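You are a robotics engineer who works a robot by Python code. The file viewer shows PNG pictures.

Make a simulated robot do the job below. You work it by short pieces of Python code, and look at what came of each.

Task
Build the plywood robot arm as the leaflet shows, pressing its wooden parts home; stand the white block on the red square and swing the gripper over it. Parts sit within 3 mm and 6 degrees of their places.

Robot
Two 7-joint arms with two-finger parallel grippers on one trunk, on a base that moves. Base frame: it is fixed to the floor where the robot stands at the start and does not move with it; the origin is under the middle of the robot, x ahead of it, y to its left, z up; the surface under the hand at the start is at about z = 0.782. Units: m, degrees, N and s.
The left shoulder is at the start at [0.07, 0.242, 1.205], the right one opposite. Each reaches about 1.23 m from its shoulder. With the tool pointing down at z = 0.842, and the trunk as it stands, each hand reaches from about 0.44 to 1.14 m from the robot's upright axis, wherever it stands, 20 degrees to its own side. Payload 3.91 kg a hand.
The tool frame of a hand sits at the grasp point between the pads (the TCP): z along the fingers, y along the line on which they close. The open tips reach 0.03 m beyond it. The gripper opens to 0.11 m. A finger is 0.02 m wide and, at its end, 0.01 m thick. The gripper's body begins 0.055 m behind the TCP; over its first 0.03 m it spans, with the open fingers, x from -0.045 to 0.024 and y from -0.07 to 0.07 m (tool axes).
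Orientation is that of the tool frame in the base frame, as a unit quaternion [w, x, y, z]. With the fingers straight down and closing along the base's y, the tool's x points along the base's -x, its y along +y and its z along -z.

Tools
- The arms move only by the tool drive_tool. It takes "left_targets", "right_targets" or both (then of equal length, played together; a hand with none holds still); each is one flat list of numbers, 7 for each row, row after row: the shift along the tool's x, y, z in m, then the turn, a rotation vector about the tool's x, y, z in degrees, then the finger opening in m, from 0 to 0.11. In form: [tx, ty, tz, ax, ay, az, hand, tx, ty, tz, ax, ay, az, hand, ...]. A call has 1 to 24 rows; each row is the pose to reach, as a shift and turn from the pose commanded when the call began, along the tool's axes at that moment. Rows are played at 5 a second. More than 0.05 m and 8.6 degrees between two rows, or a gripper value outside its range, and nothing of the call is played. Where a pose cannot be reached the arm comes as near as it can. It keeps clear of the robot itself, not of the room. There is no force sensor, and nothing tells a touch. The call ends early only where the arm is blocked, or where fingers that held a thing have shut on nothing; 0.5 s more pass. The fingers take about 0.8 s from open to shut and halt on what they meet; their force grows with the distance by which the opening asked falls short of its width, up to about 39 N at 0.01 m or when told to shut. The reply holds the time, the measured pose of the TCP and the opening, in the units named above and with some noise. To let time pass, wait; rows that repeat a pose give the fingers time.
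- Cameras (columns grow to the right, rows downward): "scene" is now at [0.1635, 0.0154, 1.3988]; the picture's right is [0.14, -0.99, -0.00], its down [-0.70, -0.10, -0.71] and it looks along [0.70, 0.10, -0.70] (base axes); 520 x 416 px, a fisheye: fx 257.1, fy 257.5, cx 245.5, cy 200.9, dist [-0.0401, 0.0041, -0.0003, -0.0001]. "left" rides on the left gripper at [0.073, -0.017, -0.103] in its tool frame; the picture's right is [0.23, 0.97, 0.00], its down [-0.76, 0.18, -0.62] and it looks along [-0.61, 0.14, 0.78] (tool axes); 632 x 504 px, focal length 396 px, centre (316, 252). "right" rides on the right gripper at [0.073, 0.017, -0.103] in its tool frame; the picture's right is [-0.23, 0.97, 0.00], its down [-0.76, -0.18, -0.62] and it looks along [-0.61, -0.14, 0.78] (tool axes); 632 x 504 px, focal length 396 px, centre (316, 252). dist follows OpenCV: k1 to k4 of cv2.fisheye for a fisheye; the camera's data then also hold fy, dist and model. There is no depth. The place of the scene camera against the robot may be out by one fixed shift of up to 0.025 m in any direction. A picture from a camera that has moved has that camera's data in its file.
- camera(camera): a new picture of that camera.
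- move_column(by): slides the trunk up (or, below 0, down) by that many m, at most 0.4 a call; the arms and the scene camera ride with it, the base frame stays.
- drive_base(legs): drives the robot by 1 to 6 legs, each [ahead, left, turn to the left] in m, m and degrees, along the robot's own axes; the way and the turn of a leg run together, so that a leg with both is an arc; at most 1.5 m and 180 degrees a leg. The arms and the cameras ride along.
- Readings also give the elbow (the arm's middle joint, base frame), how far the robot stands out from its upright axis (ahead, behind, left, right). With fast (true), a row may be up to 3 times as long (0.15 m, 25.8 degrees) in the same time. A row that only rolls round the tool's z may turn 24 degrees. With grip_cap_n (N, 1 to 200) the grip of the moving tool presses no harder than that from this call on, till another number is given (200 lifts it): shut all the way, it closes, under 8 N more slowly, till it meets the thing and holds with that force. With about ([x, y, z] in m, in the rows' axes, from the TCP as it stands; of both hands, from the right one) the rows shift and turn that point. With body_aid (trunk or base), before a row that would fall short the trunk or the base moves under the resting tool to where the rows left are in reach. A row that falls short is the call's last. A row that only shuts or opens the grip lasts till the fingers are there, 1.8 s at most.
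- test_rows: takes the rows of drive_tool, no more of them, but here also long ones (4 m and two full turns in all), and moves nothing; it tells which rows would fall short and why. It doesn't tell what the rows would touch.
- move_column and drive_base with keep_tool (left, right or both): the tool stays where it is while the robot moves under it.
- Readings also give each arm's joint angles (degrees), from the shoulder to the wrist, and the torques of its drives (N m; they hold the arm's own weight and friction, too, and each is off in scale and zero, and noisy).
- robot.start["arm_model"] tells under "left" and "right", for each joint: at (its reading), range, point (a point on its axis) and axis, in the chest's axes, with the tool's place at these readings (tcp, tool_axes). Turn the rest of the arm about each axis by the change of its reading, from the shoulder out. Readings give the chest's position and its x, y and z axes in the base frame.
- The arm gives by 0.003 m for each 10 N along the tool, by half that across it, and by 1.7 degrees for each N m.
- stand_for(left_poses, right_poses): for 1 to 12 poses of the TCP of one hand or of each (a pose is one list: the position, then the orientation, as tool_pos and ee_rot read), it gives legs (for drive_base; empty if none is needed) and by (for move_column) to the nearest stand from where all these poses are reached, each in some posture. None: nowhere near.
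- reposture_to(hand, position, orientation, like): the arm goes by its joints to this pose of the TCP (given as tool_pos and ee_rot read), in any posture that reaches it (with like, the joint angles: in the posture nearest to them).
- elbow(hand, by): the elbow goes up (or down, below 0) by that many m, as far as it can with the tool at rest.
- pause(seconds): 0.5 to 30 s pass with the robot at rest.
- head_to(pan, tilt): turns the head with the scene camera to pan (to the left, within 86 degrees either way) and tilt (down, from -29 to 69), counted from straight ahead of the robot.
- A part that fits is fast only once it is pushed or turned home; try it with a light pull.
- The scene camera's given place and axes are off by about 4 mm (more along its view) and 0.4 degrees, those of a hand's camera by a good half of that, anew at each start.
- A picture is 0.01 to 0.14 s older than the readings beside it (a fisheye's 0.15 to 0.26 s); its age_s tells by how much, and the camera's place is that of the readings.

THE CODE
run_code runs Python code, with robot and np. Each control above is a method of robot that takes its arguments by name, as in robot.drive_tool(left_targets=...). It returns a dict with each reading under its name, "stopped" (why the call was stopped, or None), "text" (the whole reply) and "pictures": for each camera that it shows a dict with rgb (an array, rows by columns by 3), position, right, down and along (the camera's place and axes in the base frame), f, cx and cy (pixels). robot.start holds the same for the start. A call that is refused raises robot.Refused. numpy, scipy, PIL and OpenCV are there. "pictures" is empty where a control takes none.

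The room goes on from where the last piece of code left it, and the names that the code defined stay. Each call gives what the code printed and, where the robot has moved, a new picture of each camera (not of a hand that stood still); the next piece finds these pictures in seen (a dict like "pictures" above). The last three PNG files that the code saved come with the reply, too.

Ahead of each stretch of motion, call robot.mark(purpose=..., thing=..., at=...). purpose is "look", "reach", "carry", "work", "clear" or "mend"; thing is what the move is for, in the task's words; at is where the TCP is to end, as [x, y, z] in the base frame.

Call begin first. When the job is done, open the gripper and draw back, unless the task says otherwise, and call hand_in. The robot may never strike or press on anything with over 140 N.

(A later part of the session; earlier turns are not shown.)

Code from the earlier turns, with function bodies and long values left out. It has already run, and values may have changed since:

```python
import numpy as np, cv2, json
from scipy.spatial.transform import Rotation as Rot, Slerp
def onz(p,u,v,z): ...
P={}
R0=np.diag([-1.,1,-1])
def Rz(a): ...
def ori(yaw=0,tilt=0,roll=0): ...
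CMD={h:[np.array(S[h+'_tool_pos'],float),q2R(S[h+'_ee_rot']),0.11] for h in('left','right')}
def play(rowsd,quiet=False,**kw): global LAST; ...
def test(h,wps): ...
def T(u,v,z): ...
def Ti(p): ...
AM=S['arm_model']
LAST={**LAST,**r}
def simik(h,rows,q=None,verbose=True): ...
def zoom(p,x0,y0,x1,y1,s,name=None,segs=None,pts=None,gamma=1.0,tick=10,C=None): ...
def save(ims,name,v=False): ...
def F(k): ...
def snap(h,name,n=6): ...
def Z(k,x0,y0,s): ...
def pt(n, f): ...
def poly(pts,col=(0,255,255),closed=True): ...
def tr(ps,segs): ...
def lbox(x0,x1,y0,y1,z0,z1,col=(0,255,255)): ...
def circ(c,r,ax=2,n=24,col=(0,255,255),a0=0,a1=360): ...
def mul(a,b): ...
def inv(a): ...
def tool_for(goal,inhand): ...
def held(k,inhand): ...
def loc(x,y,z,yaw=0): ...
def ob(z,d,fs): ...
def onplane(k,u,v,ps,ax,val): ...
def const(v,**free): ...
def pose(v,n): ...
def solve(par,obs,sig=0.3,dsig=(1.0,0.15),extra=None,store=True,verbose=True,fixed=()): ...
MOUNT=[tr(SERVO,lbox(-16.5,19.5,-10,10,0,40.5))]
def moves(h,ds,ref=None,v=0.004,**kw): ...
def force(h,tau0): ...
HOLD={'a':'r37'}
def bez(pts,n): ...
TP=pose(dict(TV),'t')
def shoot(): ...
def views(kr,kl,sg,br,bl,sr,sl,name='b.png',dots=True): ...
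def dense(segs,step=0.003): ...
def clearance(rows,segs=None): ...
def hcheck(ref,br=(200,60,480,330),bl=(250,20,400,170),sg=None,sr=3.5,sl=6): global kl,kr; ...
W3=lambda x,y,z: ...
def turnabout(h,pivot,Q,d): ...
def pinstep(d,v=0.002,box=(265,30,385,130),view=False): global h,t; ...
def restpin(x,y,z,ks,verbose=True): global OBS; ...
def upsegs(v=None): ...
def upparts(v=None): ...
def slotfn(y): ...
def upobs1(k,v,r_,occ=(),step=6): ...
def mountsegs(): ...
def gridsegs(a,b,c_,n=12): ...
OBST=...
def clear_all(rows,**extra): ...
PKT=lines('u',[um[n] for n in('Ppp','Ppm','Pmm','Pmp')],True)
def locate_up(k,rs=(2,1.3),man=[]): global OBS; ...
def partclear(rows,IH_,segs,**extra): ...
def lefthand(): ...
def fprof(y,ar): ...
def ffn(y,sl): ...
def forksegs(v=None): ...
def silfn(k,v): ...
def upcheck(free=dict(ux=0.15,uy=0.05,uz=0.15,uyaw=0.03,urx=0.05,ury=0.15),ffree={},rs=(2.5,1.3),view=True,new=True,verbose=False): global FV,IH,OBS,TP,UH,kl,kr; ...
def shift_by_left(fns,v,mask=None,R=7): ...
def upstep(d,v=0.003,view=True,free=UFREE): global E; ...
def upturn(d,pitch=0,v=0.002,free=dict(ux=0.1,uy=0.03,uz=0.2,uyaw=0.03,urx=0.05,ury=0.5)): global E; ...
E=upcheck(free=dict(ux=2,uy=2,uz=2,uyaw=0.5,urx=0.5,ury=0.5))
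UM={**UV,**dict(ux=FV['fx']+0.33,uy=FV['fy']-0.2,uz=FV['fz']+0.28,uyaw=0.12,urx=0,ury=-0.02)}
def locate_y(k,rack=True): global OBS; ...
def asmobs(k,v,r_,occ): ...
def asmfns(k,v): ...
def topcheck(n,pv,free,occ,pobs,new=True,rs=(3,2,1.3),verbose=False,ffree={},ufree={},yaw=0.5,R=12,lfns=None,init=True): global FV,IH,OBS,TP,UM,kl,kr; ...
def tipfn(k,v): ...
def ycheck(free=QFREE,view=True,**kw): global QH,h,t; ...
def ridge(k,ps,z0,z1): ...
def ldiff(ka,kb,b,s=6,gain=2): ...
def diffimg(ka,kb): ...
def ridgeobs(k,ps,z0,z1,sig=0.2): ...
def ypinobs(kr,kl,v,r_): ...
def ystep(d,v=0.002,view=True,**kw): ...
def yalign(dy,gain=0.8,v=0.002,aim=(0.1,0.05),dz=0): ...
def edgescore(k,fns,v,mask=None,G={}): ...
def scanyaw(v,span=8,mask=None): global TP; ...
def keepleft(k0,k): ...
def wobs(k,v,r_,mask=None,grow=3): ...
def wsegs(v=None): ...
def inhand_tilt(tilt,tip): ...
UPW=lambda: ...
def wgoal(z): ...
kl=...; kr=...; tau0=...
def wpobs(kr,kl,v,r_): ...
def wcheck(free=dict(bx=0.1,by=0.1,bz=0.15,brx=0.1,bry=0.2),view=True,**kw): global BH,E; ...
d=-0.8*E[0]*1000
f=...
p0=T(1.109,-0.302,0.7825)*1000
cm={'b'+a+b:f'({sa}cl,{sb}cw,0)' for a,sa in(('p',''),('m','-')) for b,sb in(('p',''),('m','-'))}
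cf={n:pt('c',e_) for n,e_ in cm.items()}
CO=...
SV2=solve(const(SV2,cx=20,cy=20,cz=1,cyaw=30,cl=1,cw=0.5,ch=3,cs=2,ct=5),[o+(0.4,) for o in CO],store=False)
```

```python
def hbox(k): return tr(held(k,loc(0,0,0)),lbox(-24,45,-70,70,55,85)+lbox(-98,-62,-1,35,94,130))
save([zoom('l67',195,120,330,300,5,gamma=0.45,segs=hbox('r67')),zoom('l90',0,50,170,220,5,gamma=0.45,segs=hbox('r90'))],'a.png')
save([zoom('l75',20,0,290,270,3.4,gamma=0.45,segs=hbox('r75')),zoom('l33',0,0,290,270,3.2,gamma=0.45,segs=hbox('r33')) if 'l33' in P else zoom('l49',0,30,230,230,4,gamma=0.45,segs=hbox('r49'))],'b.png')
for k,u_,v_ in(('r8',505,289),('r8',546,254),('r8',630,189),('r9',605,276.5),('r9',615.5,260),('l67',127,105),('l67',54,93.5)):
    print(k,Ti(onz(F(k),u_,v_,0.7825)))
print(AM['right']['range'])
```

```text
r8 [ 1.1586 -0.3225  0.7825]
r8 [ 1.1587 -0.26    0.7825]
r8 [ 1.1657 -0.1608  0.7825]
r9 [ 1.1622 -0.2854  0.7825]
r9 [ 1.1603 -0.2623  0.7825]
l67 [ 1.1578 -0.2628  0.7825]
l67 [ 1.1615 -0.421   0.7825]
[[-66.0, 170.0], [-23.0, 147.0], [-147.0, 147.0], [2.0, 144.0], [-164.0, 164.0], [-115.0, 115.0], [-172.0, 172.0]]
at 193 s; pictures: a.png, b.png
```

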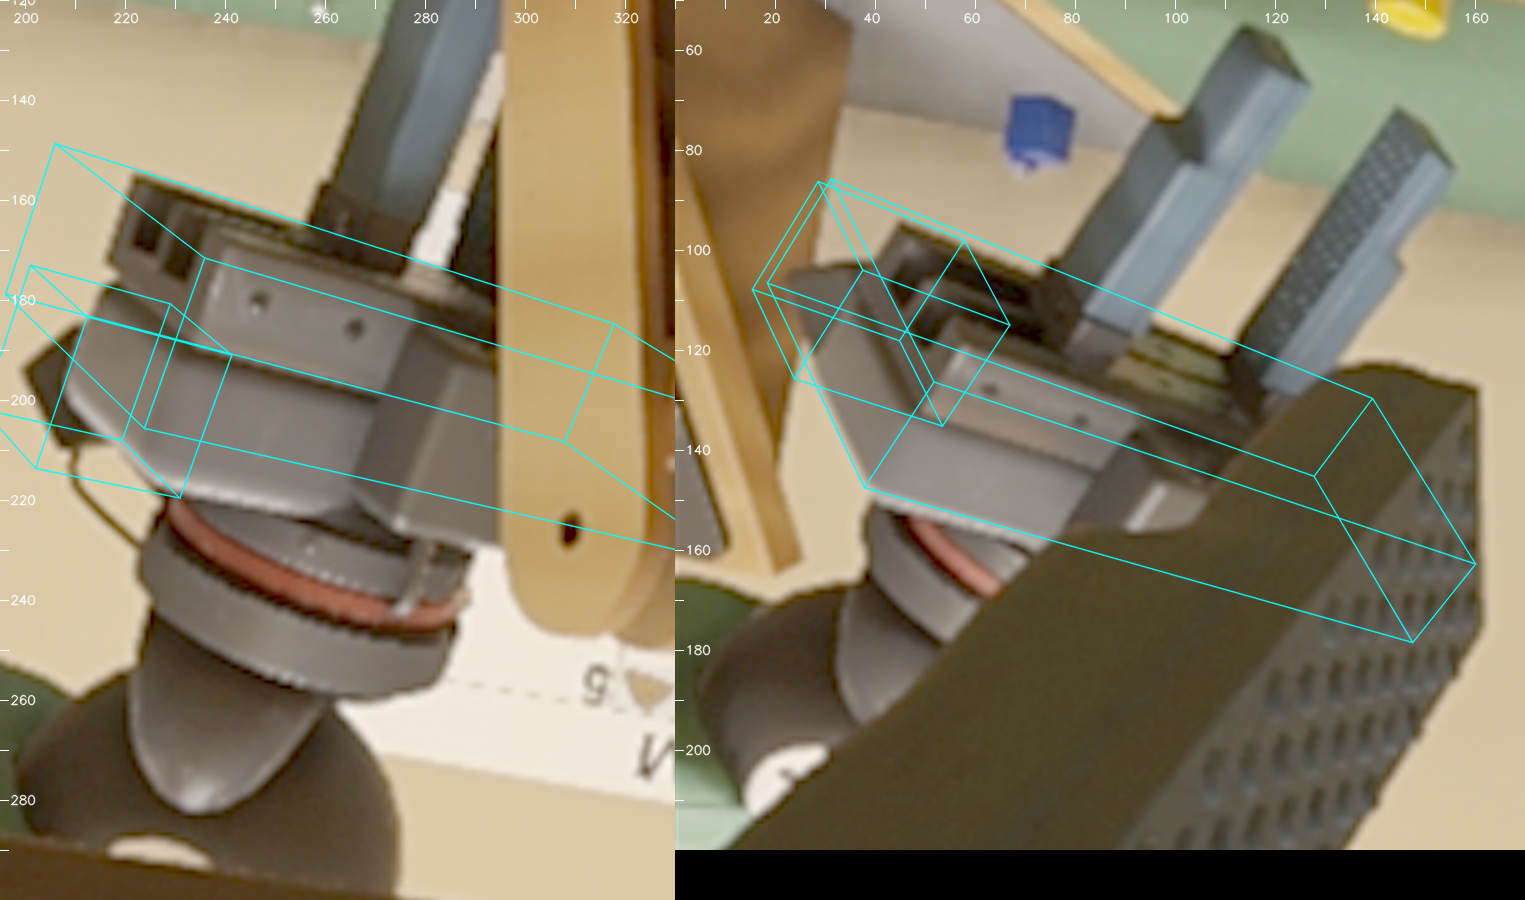

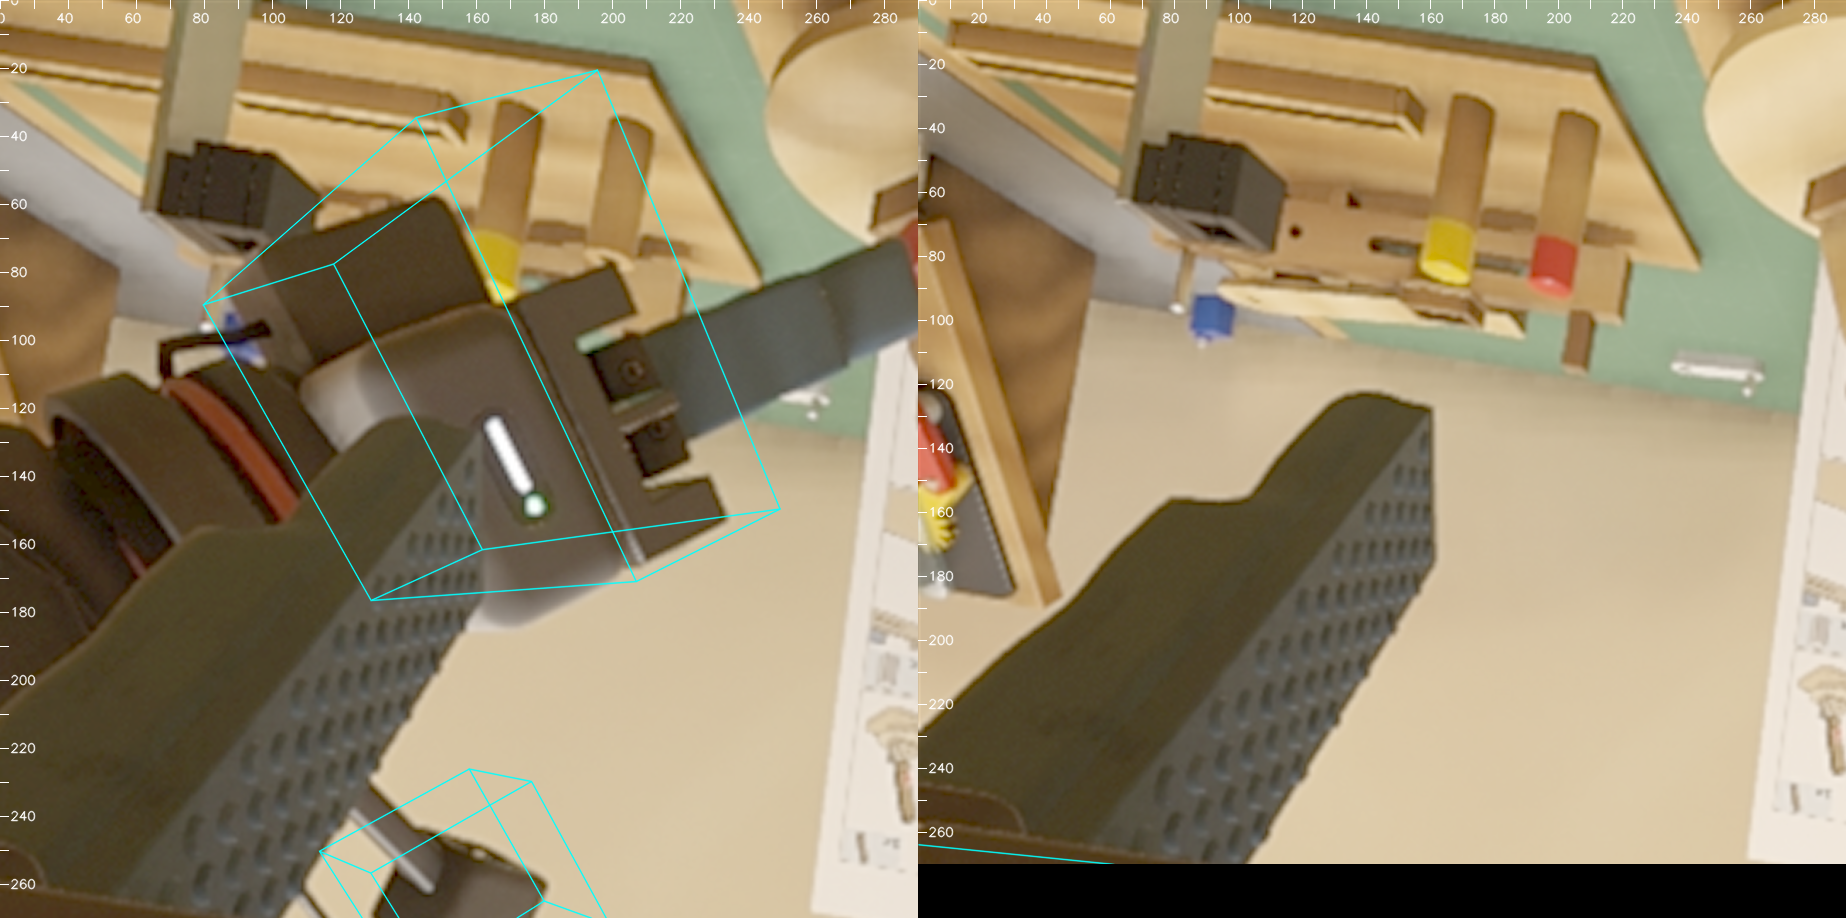

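```python
for k,uv in(('67',(222,155)),('67',(239.4,165.6)),('90',(45.6,94.8)),('90',(57.4,117.6))):
    H=held('r'+k,loc(0,0,0)); print(k,[np.round(onplane('l'+k,*uv,H,1,y),1) for y in(55,60,65)])
for uv in((20+613/3.4,262/3.4),(20+727/3.4,517/3.4),(20+520/3.4,630/3.4),(20+510/3.4,303/3.4)):
    H=held('r75',loc(0,0,0)); print('75',[np.round(onplane('l75',*uv,H,1,y),1) for y in(-55,-60)])
def boxpts(x0,x1,y0,y1,z0,z1,st=9):
    g=[np.linspace(a,b,max(2,int(abs(b-a)/st)+1)) for a,b in((x0,x1),(y0,y1),(z0,z1))]; X=np.array(np.meshgrid(*g,indexing='ij')); m=np.ones(X.shape[1:],bool); m[1:-1,1:-1,1:-1]=False; return X[:,m].T
HB=np.concatenate([boxpts(-24,24,-61,61,55,76),boxpts(-31,31,-61,61,76,114),boxpts(28,46,-20,20,73,114),boxpts(-98,-60,-3,37,94,132),boxpts(-80,-30,0,30,110,150)]+[circ((0,0,z),42,2,20) for z in(120,135,150,165)]+[circ((0,0,z),48,2,20) for z in(190,215,240)])
def handpts(q,R,g):
    X=[HB]+[boxpts(-10,10,s_*g*500,s_*(g*500+10),-30,-13,5) for s_ in(-1,1)]+[boxpts(-11,11,s_*g*500,s_*(g*500+17),-13,55,7) for s_ in(-1,1)]
    return q+np.concatenate(X)@(R@R0).T/1000
OBST['disp']=gridsegs(T(0.94,-0.344,0.782),T(1.067,-0.344,0.782),T(0.94,-0.344,0.98),30)+gridsegs(T(1.067,-0.344,0.782),T(1.067,-0.46,0.782),T(1.067,-0.344,0.98),30)+gridsegs(T(0.93,-0.344,0.80),T(0.93,-0.46,0.80),T(1.04,-0.344,0.985),30)+gridsegs(T(0.94,-0.46,0.782),T(1.067,-0.46,0.782),T(0.94,-0.46,0.98),30)
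def wallgap(rows): return [round(1159-((handpts(*r_)@Rz(16.3))[:,0].max())*1000) for r_ in rows]
def tablegap(rows): return [round(handpts(*r_)[:,2].min()*1000-782.5) for r_ in rows]
CP=pose(dict(SV2),'c')
def IHservo(tilt,tip=(-4,0,17.5)): return mul(inhand_tilt(tilt,tip),loc(0,0,0,180))
for tilt in(-35,-40,-45,-50,-55):
    IHc=IHservo(tilt); a=[(*tool_for(CP,IHc),0.028)]; b=[(*tool_for(mul(UPW(),loc(UM['pc'],0,15)),IHc),0.02)]
    print(tilt,'wall',wallgap(a),'disp',clearance(a,OBST['disp']),'table',tablegap(a),'weight',clearance(b,tr(wgoal(-25.3),wsegs())),'left',clearance(b,lefthand()))
IHc=IHservo(-50)
r=test('right',[(CMD['right'][0]+[0.15,-0.15,0.03],None,None),(*tool_for(CP,IHc),None),(T(0.9,-0.1,1.08),ori(45,-50),None),(*tool_for(mul(UPW(),loc(UM['pc'],0,15)),IHc),None)])
```

```text
67 [array([-19.8,  55. ,  55.5]), array([-9.2, 60. , 53.9]), array([ 1.3, 65. , 52.3])]
67 [array([19.1, 55. , 53.8]), array([28.5, 60. , 52.3]), array([37.9, 65. , 50.8])]
90 [array([-20.8,  55. ,  57.1]), array([-11.5,  60. ,  52.4]), array([-2.2, 65. , 47.7])]
90 [array([19.5, 55. , 57.2]), array([28. , 60. , 52.5]), array([36.5, 65. , 47.8])]
75 [array([ 20.7, -55. ,  57.3]), array([ 20.5, -60. ,  60.1])]
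75 [array([-23.7, -55. ,  56.8]), array([-22.9, -60. ,  59.5])]
75 [array([-25.2, -55. , 100.4]), array([-24.4, -60. , 102.2])]
75 [array([ 20.1, -55. ,  77.2]), array([ 19.9, -60. ,  79.5])]
-35 wall [-1] disp [20] table [12] weight [56] left [120]
-40 wall [1] disp [28] table [11] weight [47] left [121]
-45 wall [4] disp [32] table [11] weight [38] left [121]
-50 wall [6] disp [33] table [10] weight [29] left [122]
-55 wall [8] disp [33] table [9] weight [19] left [122]
right hand would fall short: row 3, 4 (row 3: joint 7 at its end (1 is at the shoulder); short by 0.195 m and 142.0 degrees; another posture of the arm reaches the last pose; with body_aid the robot looks for a place from which the rows are in reach)
at 193 s; pictures: scene
```

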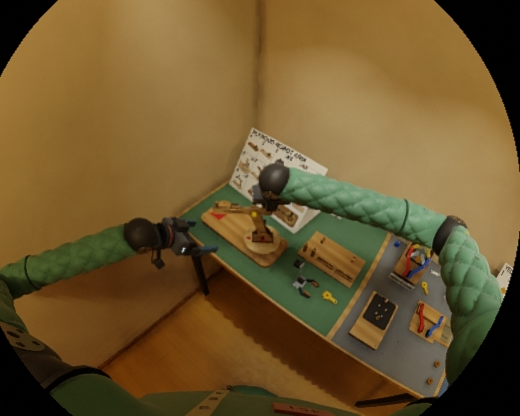

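```python
HB=np.concatenate([boxpts(-23,23,-57,57,55,76),boxpts(-27,27,-57,57,76,114),boxpts(25,46,-20,20,73,114),boxpts(-98,-60,-3,37,94,132),boxpts(-80,-30,0,30,110,150)]+[circ((0,0,z),42,2,20) for z in(120,135,150,165)]+[circ((0,0,z),48,2,20) for z in(190,215,240)])
def curve2(h,ctrl,yts,n,g=None,start=None):
    """Bezier in position and in (yaw, tilt, roll)"""
    c,Rc,g0=start or CMD[h]; g=g0 if g is None else g; A=bez([np.array(a,float) for a in yts],n); E0=Rot.from_matrix(ori(*yts[0]).T@Rc).as_rotvec()
    return [(q,ori(*a)@Rot.from_rotvec(E0*(1-(i+1)/n)).as_matrix(),g0+(g-g0)*(i+1)/n) for i,(q,a) in enumerate(zip(bez([c]+list(ctrl),n),A))]
def yt(R):
    e=Rot.from_matrix(R@R0.T).as_euler('ZYX',degrees=True); return np.array([e[0],-e[1],e[2]])
def steps(rows,h='right'):
    rr=[tuple(CMD[h])]+list(rows); print('mm',[round(np.linalg.norm(a[0]-b[0])*1000) for a,b in zip(rr,rr[1:])],'deg',[round(float(np.degrees(Rot.from_matrix(a[1].T@b[1]).magnitude())),1) for a,b in zip(rr,rr[1:])])
pg,Rg=tool_for(mul(CP,loc(0,0,0,4)),IHc); pre=pg-Rg[:,2]*0.035+[0,0,0.005]
c,R,_=CMD['right']; up=(c+[0,0,0.035],R,0.036); y0=yt(R); y0[0]%=360; print(y0,yt(Rg))
rowsB=curve2('right',[c+np.array([0.06,-0.06,0.10]),pre+Rz(16.3)@np.array([-0.09,0.02,0.14]),pre],[y0,(180,-20,0),yt(Rg)],19,g=0.028,start=up)
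o=simik('right',rowsB); print([np.round(x[0]).tolist() for x in o[::3]]); steps(rowsB); clear_all(rowsB,w=tr(wgoal(-25.3),wsegs())); print('wall',wallgap(rowsB+[(pg,Rg,0.028)]))
pp,Rp=tool_for(mul(UPW(),loc(UM['pc'],0,30)),IHc); print(yt(Rp))
rowsC=curve2('right',[pre+Rz(16.3)@np.array([-0.12,0.02,0.25]),pp+np.array([0.07,-0.07,0.1]),pp],[yt(Rg),(46,20,0),yt(Rp)],26,start=(pre,Rg,0))
o2=simik('right',rowsC,q=o[-1][0]); print([np.round(x[0]).tolist() for x in o2[::3]]); steps(rowsC); clear_all(rowsC,w=tr(wgoal(-25.3),wsegs()))
```

```text
[236.9901 -28.6     -0.0284] [130.6448 -50.       0.    ]
right end q [  53.   42.  -76.   70.   30. -104.  -49.] elbow(T) [ 0.7826 -0.5337  1.1573] max elbow v -0.39455388558355226 min elbow z 1.1573055721688064 max err 1.1576332797367633e-05
[[67.0, 30.0, -80.0, 111.0, 44.0, -89.0, -103.0], [66.0, 34.0, -77.0, 112.0, 44.0, -96.0, -91.0], [63.0, 41.0, -75.0, 113.0, 43.0, -100.0, -81.0], [59.0, 47.0, -74.0, 109.0, 40.0, -100.0, -72.0], [56.0, 51.0, -74.0, 102.0, 36.0, -100.0, -64.0], [54.0, 49.0, -75.0, 89.0, 33.0, -101.0, -56.0], [53.0, 42.0, -76.0, 70.0, 30.0, -104.0, -49.0]]
mm [46, 21, 25, 28, 31, 34, 36, 38, 39, 40, 40, 40, 39, 38, 37, 35, 32, 30, 28] deg [6.0, 6.0, 5.9, 5.9, 5.8, 5.8, 5.7, 5.7, 5.7, 5.7, 5.7, 5.7, 5.7, 5.8, 5.8, 5.9, 5.9, 6.0, 6.0]
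gp [205, 199, 193, 188, 184, 184, 188, 194, 206, 212, 215, 224, 236, 246, 254, 257, 260, 265, 274]
tubes [219, 216, 210, 204, 198, 192, 184, 177, 173, 177, 189, 201, 202, 208, 217, 220, 214, 209, 204]
leaf [204, 198, 188, 178, 168, 151, 139, 137, 146, 154, 160, 169, 176, 186, 180, 168, 162, 161, 164]
disp [476, 462, 445, 423, 394, 362, 327, 292, 256, 221, 189, 160, 135, 112, 91, 73, 59, 49, 47]
mount [24, 30, 45, 69, 94, 121, 139, 164, 190, 217, 241, 259, 267, 275, 283, 292, 304, 317, 329]
w [26, 32, 41, 62, 87, 116, 133, 157, 182, 209, 235, 252, 261, 267, 278, 290, 304, 318, 331]
wall [368, 356, 344, 329, 314, 298, 281, 260, 240, 219, 199, 174, 149, 125, 103, 82, 63, 44, 25, 14]
[-33.642 -50.02    0.   ]
right end q [ 35.  11. -36.  95.  70. -83. 133.] elbow(T) [ 0.6313 -0.3313  0.9887] max elbow v -0.32524705586733393 min elbow z 0.9886864376291297 max err 1.510259928704817e-05
[[53.0, 43.0, -71.0, 73.0, 35.0, -107.0, -46.0], [54.0, 46.0, -66.0, 82.0, 54.0, -113.0, -25.0], [53.0, 46.0, -59.0, 89.0, 66.0, -115.0, 1.0], [53.0, 43.0, -54.0, 95.0, 72.0, -115.0, 28.0], [53.0, 37.0, -52.0, 98.0, 75.0, -115.0, 55.0], [52.0, 30.0, -50.0, 98.0, 76.0, -115.0, 80.0], [50.0, 22.0, -47.0, 95.0, 77.0, -111.0, 101.0], [46.0, 16.0, -43.0, 93.0, 76.0, -103.0, 119.0], [39.0, 12.0, -38.0, 94.0, 72.0, -89.0, 130.0]]
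mm [561, 31, 31, 31, 31, 32, 32, 32, 33, 33, 33, 33, 33, 32, 32, 31, 30, 29, 28, 27, 25, 24, 22, 20, 19, 17] deg [113.6, 8.0, 7.8, 7.6, 7.3, 7.1, 7.0, 6.8, 6.7, 6.5, 6.4, 6.4, 6.3, 6.3, 6.3, 6.4, 6.4, 6.5, 6.6, 6.8, 6.9, 7.1, 7.3, 7.5, 7.8, 8.0]
gp [300, 307, 307, 302, 293, 285, 279, 272, 254, 236, 221, 210, 203, 199, 196, 196, 199, 203, 210, 219, 230, 241, 252, 251, 247, 237]
tubes [236, 248, 252, 251, 247, 245, 240, 226, 214, 205, 199, 198, 200, 205, 210, 214, 218, 225, 233, 244, 255, 267, 279, 277, 269, 261]
leaf [160, 157, 161, 171, 182, 187, 187, 179, 171, 162, 155, 152, 152, 155, 161, 169, 178, 188, 197, 205, 212, 216, 218, 216, 212, 205]
disp [55, 63, 75, 89, 104, 121, 140, 162, 186, 214, 244, 274, 301, 329, 354, 378, 401, 424, 447, 468, 485, 499, 508, 497, 481, 463]
mount [334, 343, 353, 363, 358, 345, 328, 309, 287, 266, 246, 225, 205, 186, 158, 130, 103, 79, 58, 44, 40, 46, 49, 39, 26, 17]
w [335, 341, 349, 357, 357, 341, 325, 305, 283, 260, 238, 218, 198, 179, 151, 123, 97, 74, 55, 45, 41, 43, 53, 63, 62, 44]
at 193 s; pictures: none, as the robot has not moved
```

```python
import inspect
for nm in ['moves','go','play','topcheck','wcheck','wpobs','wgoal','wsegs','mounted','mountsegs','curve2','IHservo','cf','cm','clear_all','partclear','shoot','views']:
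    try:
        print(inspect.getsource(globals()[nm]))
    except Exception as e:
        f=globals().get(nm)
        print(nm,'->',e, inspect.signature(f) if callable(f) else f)
print(CMD['right'], yt(CMD['right'][1]))
print(kr,kl)
```

```text
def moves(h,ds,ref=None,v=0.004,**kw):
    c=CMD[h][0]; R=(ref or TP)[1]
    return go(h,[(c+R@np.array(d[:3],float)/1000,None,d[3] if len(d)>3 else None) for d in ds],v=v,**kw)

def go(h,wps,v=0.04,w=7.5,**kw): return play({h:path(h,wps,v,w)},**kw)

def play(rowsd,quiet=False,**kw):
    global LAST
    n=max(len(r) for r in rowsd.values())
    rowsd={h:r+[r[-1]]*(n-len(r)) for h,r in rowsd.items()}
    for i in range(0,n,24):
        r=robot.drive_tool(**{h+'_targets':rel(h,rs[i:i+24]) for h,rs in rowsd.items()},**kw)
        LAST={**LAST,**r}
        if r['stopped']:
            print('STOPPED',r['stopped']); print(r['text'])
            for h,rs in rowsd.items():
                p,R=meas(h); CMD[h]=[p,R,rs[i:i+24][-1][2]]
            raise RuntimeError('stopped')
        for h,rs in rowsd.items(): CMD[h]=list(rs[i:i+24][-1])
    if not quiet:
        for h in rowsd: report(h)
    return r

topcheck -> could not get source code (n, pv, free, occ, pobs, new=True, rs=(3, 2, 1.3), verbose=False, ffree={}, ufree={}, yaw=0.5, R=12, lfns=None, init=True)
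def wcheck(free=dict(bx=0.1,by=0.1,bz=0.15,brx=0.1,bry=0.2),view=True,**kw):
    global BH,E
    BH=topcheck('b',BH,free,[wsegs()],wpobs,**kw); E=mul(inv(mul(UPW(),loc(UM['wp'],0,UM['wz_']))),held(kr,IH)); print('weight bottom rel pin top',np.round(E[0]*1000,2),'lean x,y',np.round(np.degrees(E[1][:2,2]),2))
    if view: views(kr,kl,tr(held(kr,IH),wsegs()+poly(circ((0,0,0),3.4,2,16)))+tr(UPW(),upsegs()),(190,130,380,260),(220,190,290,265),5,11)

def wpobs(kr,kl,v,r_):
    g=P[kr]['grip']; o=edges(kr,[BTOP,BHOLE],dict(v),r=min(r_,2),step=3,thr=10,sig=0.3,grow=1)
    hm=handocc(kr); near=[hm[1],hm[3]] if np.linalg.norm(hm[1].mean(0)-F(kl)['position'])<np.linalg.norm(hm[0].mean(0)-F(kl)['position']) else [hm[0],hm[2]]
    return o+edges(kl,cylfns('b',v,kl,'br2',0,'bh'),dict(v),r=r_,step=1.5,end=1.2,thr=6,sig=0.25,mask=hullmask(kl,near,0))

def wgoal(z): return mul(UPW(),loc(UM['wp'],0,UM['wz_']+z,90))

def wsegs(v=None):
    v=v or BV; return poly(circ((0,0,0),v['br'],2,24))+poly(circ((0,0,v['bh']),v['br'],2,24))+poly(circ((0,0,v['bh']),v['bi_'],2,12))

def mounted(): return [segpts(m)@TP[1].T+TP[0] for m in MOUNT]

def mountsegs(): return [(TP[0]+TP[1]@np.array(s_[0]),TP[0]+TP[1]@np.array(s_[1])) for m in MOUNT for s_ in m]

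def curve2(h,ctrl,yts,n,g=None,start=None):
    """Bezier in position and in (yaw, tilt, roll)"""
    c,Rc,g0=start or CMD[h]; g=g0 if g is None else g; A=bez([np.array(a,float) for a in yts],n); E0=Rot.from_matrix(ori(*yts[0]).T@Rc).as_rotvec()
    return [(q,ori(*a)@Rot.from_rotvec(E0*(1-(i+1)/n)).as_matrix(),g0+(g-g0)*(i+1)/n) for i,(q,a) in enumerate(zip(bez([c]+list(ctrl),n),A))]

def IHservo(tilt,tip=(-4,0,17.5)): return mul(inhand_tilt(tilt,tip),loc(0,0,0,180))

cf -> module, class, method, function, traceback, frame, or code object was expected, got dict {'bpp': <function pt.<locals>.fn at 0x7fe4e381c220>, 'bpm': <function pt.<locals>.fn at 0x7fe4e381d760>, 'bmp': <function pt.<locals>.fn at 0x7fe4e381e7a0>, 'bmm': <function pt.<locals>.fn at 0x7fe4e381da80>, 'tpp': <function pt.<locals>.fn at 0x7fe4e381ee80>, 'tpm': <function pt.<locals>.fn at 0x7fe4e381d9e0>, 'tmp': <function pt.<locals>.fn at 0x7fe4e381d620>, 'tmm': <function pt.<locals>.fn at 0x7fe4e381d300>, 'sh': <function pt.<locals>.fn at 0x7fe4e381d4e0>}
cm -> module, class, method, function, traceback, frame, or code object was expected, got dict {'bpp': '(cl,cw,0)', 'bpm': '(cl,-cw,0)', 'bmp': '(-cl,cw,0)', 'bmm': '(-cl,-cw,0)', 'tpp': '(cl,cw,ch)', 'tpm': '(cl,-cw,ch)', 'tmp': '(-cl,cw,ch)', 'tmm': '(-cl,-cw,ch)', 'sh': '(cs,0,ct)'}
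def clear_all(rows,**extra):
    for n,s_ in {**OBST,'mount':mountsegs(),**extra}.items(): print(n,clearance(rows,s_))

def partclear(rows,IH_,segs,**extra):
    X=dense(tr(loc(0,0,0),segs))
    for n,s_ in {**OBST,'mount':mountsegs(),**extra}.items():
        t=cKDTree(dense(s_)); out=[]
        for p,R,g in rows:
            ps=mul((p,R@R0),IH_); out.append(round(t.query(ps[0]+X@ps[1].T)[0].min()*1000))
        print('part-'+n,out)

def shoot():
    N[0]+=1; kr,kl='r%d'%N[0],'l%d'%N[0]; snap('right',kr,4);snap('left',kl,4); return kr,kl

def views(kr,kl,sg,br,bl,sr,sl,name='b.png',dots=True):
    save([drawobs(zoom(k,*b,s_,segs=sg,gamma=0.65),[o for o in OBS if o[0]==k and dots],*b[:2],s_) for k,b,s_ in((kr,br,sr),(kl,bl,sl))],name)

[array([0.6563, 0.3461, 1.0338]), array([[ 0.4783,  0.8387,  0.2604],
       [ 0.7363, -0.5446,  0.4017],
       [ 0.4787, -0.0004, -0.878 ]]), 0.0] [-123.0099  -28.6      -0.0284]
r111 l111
at 193 s; pictures: none, as the robot has not moved
```

```python
goalp=CMD['right'][0]+TP[1]@np.array([0,0.35,-1.4])/1000
robot.mark(purpose='carry',thing='brass weight',at=[float(x) for x in goalp])
moves('right',[(0,0.35,-1.4)])
robot.mark(purpose='clear',thing='brass weight',at=[float(x) for x in goalp+[0,0,0.035]])
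c,Rc,g=CMD['right']
play({'right':[(c,Rc,0.036)]})
kr,kl=shoot()
print(LAST['right_grip'] if 'right_grip' in LAST else [k for k in LAST])
sg=tr(wgoal(-25.3),wsegs())+tr(UPW(),upsegs())
views(kr,kl,sg,(150,100,450,330),(180,150,330,290),3,6,dots=False)
```

```text
right pos [0.6568 0.3455 1.034 ] err mm [ 0.7 -0.3  1.6] rot err [-0.04 -0.14 -0.1 ] grip 0.0242 
   q [65.0, 29.0, -82.6, 108.7, 40.2, -83.2, -107.2] tau [44.84, -3.59, 15.58, 10.84, -0.47, -0.1, 0.54] t 193.6
right pos [0.6555 0.3458 1.0324] err mm [-0.6 -0.   0. ] rot err [-0.12 -0.18 -0.22] grip 0.0364 
   q [64.9, 28.9, -82.7, 108.7, 40.0, -83.2, -107.1] tau [47.09, -4.29, 17.04, 11.25, -0.61, -0.37, 0.54] t 194.6
['stopped', 'text', 't', 'left_tool_pos', 'left_ee_rot', 'left_grip_width', 'left_joint angles', 'left_joint torques', 'left_elbow', 'right_tool_pos', 'right_ee_rot', 'right_grip_width', 'right_joint angles', 'right_joint torques', 'right_elbow', 'trunk travel left (down, up)', 'robot x, y, heading', 'stands out', 'chest position', 'chest axes', 'head pan, tilt', 'pictures', 'arm_model', "left joints allow a turn about the tool's z of", 'stopped in row 2 (left hand)', "right joints allow a turn about the tool's z of"]
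at 195 s; pictures: scene, right, b.png
```

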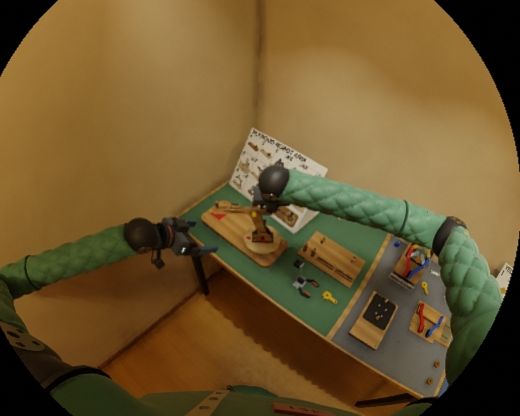

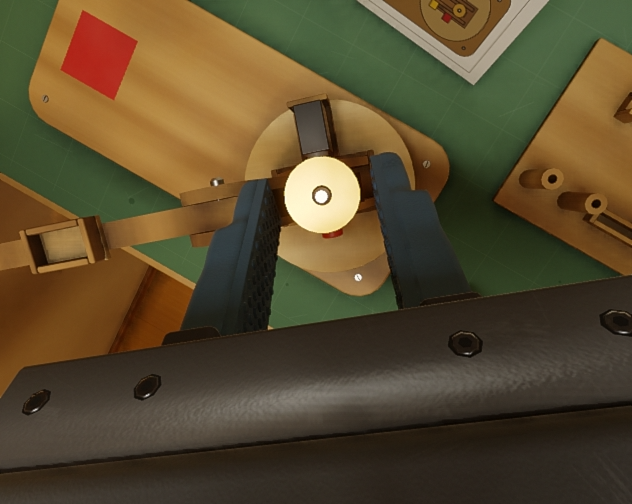

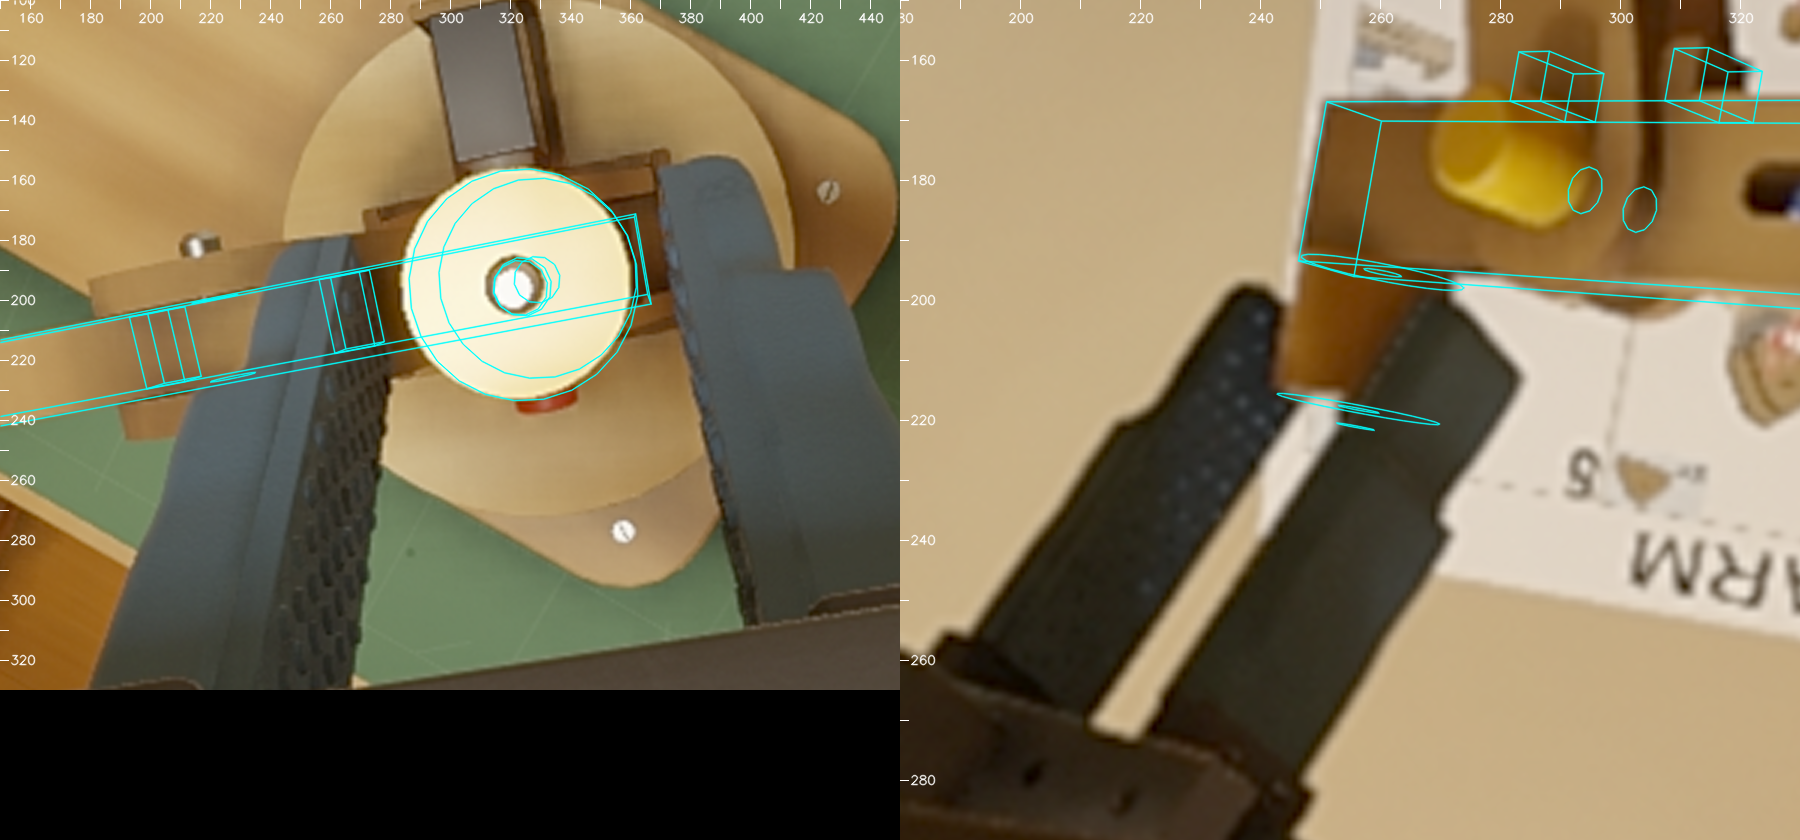

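```python
print(UM); print(PKT if 'PKT' in globals() else None)
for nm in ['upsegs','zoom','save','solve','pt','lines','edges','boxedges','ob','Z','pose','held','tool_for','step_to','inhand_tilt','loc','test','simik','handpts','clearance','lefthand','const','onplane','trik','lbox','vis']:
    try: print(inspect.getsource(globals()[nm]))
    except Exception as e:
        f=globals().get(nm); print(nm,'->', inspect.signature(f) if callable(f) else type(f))
save([zoom(kr,0,190,140,300,9,segs=tr(UPW(),upsegs()),gamma=0.65)],'b.png')
```

```text
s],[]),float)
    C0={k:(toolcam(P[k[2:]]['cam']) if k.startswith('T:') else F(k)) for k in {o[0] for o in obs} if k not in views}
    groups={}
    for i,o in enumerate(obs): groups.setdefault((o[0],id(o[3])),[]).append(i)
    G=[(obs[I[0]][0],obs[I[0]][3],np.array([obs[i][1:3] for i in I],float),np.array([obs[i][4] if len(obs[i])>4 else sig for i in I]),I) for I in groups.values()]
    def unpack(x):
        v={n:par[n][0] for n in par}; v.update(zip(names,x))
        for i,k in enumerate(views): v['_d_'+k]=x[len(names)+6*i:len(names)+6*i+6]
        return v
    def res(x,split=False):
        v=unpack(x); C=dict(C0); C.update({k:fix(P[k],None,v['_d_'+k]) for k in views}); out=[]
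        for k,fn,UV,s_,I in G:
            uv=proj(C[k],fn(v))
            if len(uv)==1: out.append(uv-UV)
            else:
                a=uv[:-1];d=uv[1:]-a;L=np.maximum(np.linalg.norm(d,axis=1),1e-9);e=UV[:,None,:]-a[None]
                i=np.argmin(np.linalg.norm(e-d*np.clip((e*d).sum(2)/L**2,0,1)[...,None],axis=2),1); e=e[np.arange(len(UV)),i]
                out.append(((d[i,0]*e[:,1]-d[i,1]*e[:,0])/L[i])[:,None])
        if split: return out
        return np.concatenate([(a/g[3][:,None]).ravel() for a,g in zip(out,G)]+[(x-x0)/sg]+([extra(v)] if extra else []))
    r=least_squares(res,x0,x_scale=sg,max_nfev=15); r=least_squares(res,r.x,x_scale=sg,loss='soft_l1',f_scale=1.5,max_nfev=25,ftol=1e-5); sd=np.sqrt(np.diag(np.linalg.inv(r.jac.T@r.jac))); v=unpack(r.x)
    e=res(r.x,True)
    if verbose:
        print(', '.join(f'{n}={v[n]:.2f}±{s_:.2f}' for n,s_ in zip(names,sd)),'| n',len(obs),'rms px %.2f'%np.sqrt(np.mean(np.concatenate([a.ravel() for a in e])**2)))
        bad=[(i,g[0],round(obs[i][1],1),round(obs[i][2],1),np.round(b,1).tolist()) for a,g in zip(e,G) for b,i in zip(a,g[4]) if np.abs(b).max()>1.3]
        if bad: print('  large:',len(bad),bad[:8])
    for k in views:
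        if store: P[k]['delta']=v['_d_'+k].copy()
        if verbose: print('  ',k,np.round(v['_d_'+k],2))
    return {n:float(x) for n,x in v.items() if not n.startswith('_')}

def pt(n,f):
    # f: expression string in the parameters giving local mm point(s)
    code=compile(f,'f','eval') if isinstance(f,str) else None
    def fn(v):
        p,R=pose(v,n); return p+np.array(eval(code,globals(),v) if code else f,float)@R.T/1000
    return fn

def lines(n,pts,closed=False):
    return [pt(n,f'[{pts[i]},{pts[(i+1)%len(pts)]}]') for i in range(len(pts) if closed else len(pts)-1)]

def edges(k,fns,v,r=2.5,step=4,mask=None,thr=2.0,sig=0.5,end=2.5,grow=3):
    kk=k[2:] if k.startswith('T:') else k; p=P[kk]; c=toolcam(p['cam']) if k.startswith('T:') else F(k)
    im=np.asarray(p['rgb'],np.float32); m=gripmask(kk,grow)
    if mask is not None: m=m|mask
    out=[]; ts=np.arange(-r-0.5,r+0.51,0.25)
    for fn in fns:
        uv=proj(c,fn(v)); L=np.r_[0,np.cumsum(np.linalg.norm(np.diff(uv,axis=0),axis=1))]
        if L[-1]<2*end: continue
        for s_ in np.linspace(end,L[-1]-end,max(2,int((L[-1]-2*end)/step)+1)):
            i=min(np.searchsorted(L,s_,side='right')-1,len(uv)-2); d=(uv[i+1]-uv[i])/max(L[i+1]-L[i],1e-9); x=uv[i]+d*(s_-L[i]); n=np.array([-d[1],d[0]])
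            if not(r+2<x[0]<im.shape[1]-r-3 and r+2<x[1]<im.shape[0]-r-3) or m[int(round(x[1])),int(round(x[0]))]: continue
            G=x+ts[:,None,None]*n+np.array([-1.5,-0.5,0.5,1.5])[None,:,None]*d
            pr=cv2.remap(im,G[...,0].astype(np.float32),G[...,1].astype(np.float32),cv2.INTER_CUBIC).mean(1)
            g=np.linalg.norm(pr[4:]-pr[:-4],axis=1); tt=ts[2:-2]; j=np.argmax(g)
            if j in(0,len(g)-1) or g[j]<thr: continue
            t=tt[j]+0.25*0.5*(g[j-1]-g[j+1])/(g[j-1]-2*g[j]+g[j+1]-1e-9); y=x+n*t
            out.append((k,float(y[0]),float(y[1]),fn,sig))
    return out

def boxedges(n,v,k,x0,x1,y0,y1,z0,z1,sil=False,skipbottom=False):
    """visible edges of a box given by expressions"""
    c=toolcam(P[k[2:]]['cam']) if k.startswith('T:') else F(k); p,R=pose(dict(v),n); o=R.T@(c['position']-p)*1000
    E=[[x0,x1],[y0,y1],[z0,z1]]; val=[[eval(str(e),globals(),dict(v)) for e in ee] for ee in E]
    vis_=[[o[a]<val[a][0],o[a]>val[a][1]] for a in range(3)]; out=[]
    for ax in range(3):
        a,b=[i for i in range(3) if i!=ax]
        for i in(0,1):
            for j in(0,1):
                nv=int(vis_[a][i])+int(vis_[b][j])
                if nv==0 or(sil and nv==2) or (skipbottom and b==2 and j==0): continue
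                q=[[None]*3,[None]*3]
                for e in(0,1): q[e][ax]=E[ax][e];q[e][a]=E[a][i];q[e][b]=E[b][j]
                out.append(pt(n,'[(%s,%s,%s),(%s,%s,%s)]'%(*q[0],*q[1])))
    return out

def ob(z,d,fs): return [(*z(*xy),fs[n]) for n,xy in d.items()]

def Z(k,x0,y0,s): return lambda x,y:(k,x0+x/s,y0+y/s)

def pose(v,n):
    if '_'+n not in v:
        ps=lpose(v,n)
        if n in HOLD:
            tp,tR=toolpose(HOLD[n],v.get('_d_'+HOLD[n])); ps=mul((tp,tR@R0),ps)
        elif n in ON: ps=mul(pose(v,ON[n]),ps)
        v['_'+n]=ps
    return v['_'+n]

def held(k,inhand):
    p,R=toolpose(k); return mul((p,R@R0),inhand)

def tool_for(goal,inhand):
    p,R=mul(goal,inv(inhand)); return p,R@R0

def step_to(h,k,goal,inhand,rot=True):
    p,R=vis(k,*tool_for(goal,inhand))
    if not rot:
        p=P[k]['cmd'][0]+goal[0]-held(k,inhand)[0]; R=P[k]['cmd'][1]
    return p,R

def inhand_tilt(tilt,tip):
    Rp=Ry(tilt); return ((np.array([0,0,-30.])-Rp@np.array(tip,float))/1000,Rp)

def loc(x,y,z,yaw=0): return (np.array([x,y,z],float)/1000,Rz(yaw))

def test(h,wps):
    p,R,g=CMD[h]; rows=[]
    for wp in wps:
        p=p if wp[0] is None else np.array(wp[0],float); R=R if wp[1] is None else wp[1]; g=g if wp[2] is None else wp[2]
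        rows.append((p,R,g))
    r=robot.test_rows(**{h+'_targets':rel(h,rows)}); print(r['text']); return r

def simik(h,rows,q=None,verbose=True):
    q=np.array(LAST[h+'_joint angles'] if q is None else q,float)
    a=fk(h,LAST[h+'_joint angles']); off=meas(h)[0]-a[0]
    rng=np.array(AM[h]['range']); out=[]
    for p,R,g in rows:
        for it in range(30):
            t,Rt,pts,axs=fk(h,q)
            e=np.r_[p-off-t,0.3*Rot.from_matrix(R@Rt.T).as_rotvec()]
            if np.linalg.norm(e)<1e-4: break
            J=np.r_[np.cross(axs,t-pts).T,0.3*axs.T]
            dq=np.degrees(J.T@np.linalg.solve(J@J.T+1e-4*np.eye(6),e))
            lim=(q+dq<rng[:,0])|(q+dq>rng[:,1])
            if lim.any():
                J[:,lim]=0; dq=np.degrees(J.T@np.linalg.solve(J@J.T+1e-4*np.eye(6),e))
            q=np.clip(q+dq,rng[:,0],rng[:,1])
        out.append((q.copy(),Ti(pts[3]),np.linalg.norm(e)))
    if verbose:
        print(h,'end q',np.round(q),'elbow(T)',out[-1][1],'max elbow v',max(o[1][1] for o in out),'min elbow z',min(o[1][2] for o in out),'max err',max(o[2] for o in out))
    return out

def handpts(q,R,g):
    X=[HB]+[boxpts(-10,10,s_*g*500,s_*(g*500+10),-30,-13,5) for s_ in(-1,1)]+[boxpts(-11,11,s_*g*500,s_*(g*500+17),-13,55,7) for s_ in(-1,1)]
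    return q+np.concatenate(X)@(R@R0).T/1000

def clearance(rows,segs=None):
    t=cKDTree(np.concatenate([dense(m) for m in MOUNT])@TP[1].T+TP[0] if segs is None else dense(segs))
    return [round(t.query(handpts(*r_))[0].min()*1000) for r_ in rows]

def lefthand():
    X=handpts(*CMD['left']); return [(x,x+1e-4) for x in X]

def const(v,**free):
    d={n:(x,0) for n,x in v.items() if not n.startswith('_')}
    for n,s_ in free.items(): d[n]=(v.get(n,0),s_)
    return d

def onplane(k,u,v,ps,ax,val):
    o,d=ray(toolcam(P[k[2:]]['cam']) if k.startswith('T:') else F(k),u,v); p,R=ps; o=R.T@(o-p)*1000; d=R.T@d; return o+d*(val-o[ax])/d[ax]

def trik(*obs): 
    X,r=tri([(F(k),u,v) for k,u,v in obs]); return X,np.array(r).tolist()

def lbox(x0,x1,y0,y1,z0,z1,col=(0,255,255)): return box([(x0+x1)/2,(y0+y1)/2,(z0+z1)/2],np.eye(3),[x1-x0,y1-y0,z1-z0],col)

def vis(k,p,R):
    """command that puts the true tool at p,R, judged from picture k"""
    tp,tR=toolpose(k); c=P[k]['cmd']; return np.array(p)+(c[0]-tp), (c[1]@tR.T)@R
at 195 s; pictures: b.png
```

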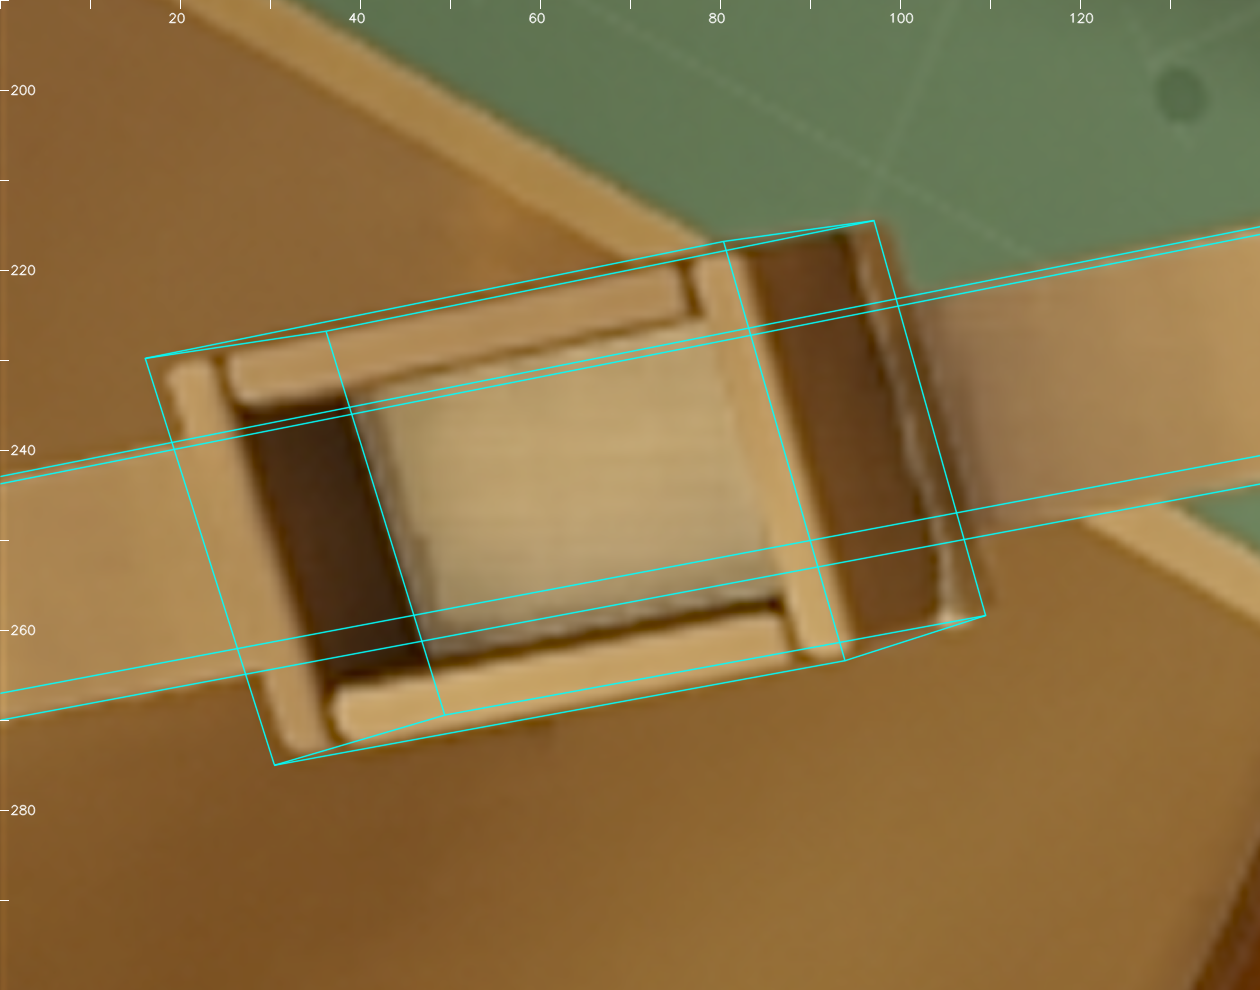

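```python
z=Z(kr,0,190,9)
for nm,pts in (('inner',[(240,412),(700,318),(785,600),(322,690)]),('outer',[(160,362),(745,246),(855,662),(288,764)])):
    print(nm,[np.round(onplane(*z(*p),UPW(),2,23.2),2).tolist() for p in pts])
print({k:round(v,2) for k,v in UM.items()}); print(PKT)
print('SV2',{k:round(v,2) for k,v in SV2.items()})
print('pg',pg,yt(Rg),'pre',pre)
print(len(rowsB),[ (np.round(Ti(r[0]),3).tolist(),np.round(yt(r[1])).tolist(),round(r[2],3)) for r in rowsB])
```

```text
inner [[75.86, -6.42, 23.2], [52.47, -6.52, 23.2], [52.35, 6.47, 23.2], [76.12, 6.63, 23.2]]
outer [[78.99, -9.3, 23.2], [49.39, -9.21, 23.2], [49.87, 9.79, 23.2], [78.96, 9.7, 23.2]]
{'ux': 34.8, 'uy': -0.39, 'uz': 138.49, 'uyaw': 0.12, 'urx': 0.0, 'ury': -0.02, 'ut': 5.86, 'uh': 12.92, 'ub': 13.02, 'xt': 140.37, 'xb': -62.03, 'tn': 124.87, 'ta': 4.68, 'tb': 4.78, 'tz_': 36.28, 'pc': 64.98, 'pl': 14.66, 'pw': 9.62, 'pz': 23.23, 'wp': -47.96, 'wr': 3.04, 'wz_': 38.23, 'n1': 12.62, 'n2': 19.15, 'm1': -12.48, 'm2': -19.01, 'nz': 20.45, 's0': 31.17, 's1': 103.73, 'ur': 3.27, 'sr': 3.82}
[<function pt.<locals>.fn at 0x7fe4e3cb2b60>, <function pt.<locals>.fn at 0x7fe4e38fe840>, <function pt.<locals>.fn at 0x7fe4e38fd800>, <function pt.<locals>.fn at 0x7fe4e38fd1c0>]
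SV2 {'cx': 1152.74, 'cy': 19.07, 'cz': 782.59, 'cyaw': -53.36, 'cl': 10.89, 'cw': 5.5, 'ch': 21.44, 'cs': 5.71, 'ct': 29.13}
pg [1.1404 0.0335 0.8194] [130.6448 -50.       0.    ] pre [1.1229 0.0538 0.8469]
19 [([0.735, 0.134, 1.077], [-129.0, -28.0, -0.0], 0.036), ([0.746, 0.117, 1.083], [-135.0, -27.0, -0.0], 0.035), ([0.76, 0.097, 1.085], [-141.0, -27.0, -0.0], 0.035), ([0.775, 0.074, 1.084], [-147.0, -27.0, -0.0], 0.034), ([0.793, 0.049, 1.08], [-152.0, -27.0, -0.0], 0.034), ([0.813, 0.022, 1.074], [-158.0, -27.0, -0.0], 0.033), ([0.834, -0.006, 1.065], [-164.0, -28.0, -0.0], 0.033), ([0.857, -0.035, 1.055], [-170.0, -28.0, -0.0], 0.033), ([0.88, -0.064, 1.042], [-175.0, -29.0, -0.0], 0.032), ([0.903, -0.092, 1.027], [179.0, -30.0, -0.0], 0.032), ([0.927, -0.121, 1.011], [174.0, -32.0, -0.0], 0.031), ([0.951, -0.147, 0.993], [168.0, -33.0, -0.0], 0.031), ([0.975, -0.173, 0.975], [163.0, -35.0, -0.0], 0.031), ([0.998, -0.196, 0.955], [157.0, -37.0, -0.0], 0.03), ([1.02, -0.216, 0.934], [152.0, -39.0, -0.0], 0.03), ([1.041, -0.234, 0.913], [146.0, -41.0, -0.0], 0.029), ([1.06, -0.248, 0.891], [141.0, -44.0, -0.0], 0.029), ([1.078, -0.258, 0.869], [136.0, -47.0, -0.0], 0.028), ([1.093, -0.264, 0.847], [131.0, -50.0, -0.0], 0.028)]
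at 195 s; pictures: none, as the robot has not moved
```

```python
UM['il']=11.8; UM['iw']=6.52
MOUNT.append(tr(mul(inv(TP),wgoal(-25.3)),wsegs()))
c,Rc,g=CMD['right']
up=(c+np.array([0,0,0.0364]),Rc,0.036)
rowsA=[(c+np.array([0,0,dz]),Rc,0.036) for dz in (0.008,0.022,0.0364)]
print(steps(rowsA+rowsB))
clear_all(rowsA+rowsB)
out=simik('right',rowsA+rowsB)
```

```text
mm [8, 14, 14, 18, 21, 25, 28, 31, 34, 36, 38, 39, 40, 40, 40, 39, 38, 37, 35, 32, 30, 28] deg [0.0, 0.0, 0.0, 6.0, 6.0, 5.9, 5.9, 5.8, 5.8, 5.7, 5.7, 5.7, 5.7, 5.7, 5.7, 5.7, 5.8, 5.8, 5.9, 5.9, 6.0, 6.0]
None
gp [188, 197, 208, 205, 199, 193, 188, 184, 184, 188, 194, 206, 212, 215, 224, 236, 246, 254, 257, 260, 265, 274]
tubes [196, 208, 220, 219, 216, 210, 204, 198, 192, 184, 177, 173, 177, 189, 201, 202, 208, 217, 220, 214, 209, 204]
leaf [194, 200, 206, 204, 198, 188, 178, 168, 151, 139, 137, 146, 154, 160, 169, 176, 186, 180, 168, 162, 161, 164]
disp [479, 482, 485, 476, 462, 445, 423, 394, 362, 327, 292, 256, 221, 189, 160, 135, 112, 91, 73, 59, 49, 47]
mount [5, 7, 19, 24, 30, 41, 62, 87, 116, 133, 157, 182, 209, 235, 252, 261, 267, 278, 290, 304, 317, 329]
right end q [  53.   42.  -76.   70.   30. -103.  -49.] elbow(T) [ 0.783  -0.5332  1.1578] max elbow v -0.3894400713231077 min elbow z 1.1577769428867972 max err 8.241670024374777e-05
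at 195 s; pictures: none, as the robot has not moved
```

```python
robot.mark(purpose='clear',thing='brass weight',at=[float(x) for x in up[0]])
play({'right':rowsA},quiet=True)
robot.mark(purpose='reach',thing='blue servo',at=[float(x) for x in pg])
play({'right':rowsB})
kr,kl=shoot()
def svsegs(v=None):
    v=v or SV2; return lbox(-v['cl'],v['cl'],-v['cw'],v['cw'],0,v['ch'])+poly(circ((v['cs'],0,v['ct']),2.3,2,12))
save([zoom(kr,200,100,440,330,5,segs=tr(CP,svsegs()),gamma=0.65)],'b.png')
```

```text
right pos [1.1271 0.0523 0.8456] err mm [ 4.2 -1.5 -1.3] rot err [-0.2   0.12  0.08] grip 0.0272 
   q [52.6, 41.6, -74.8, 69.3, 29.0, -103.2, -50.0] tau [47.19, 9.15, 13.58, 10.09, -0.86, -0.88, 0.59] t 200.5
at 201 s; pictures: scene, right, b.png
```

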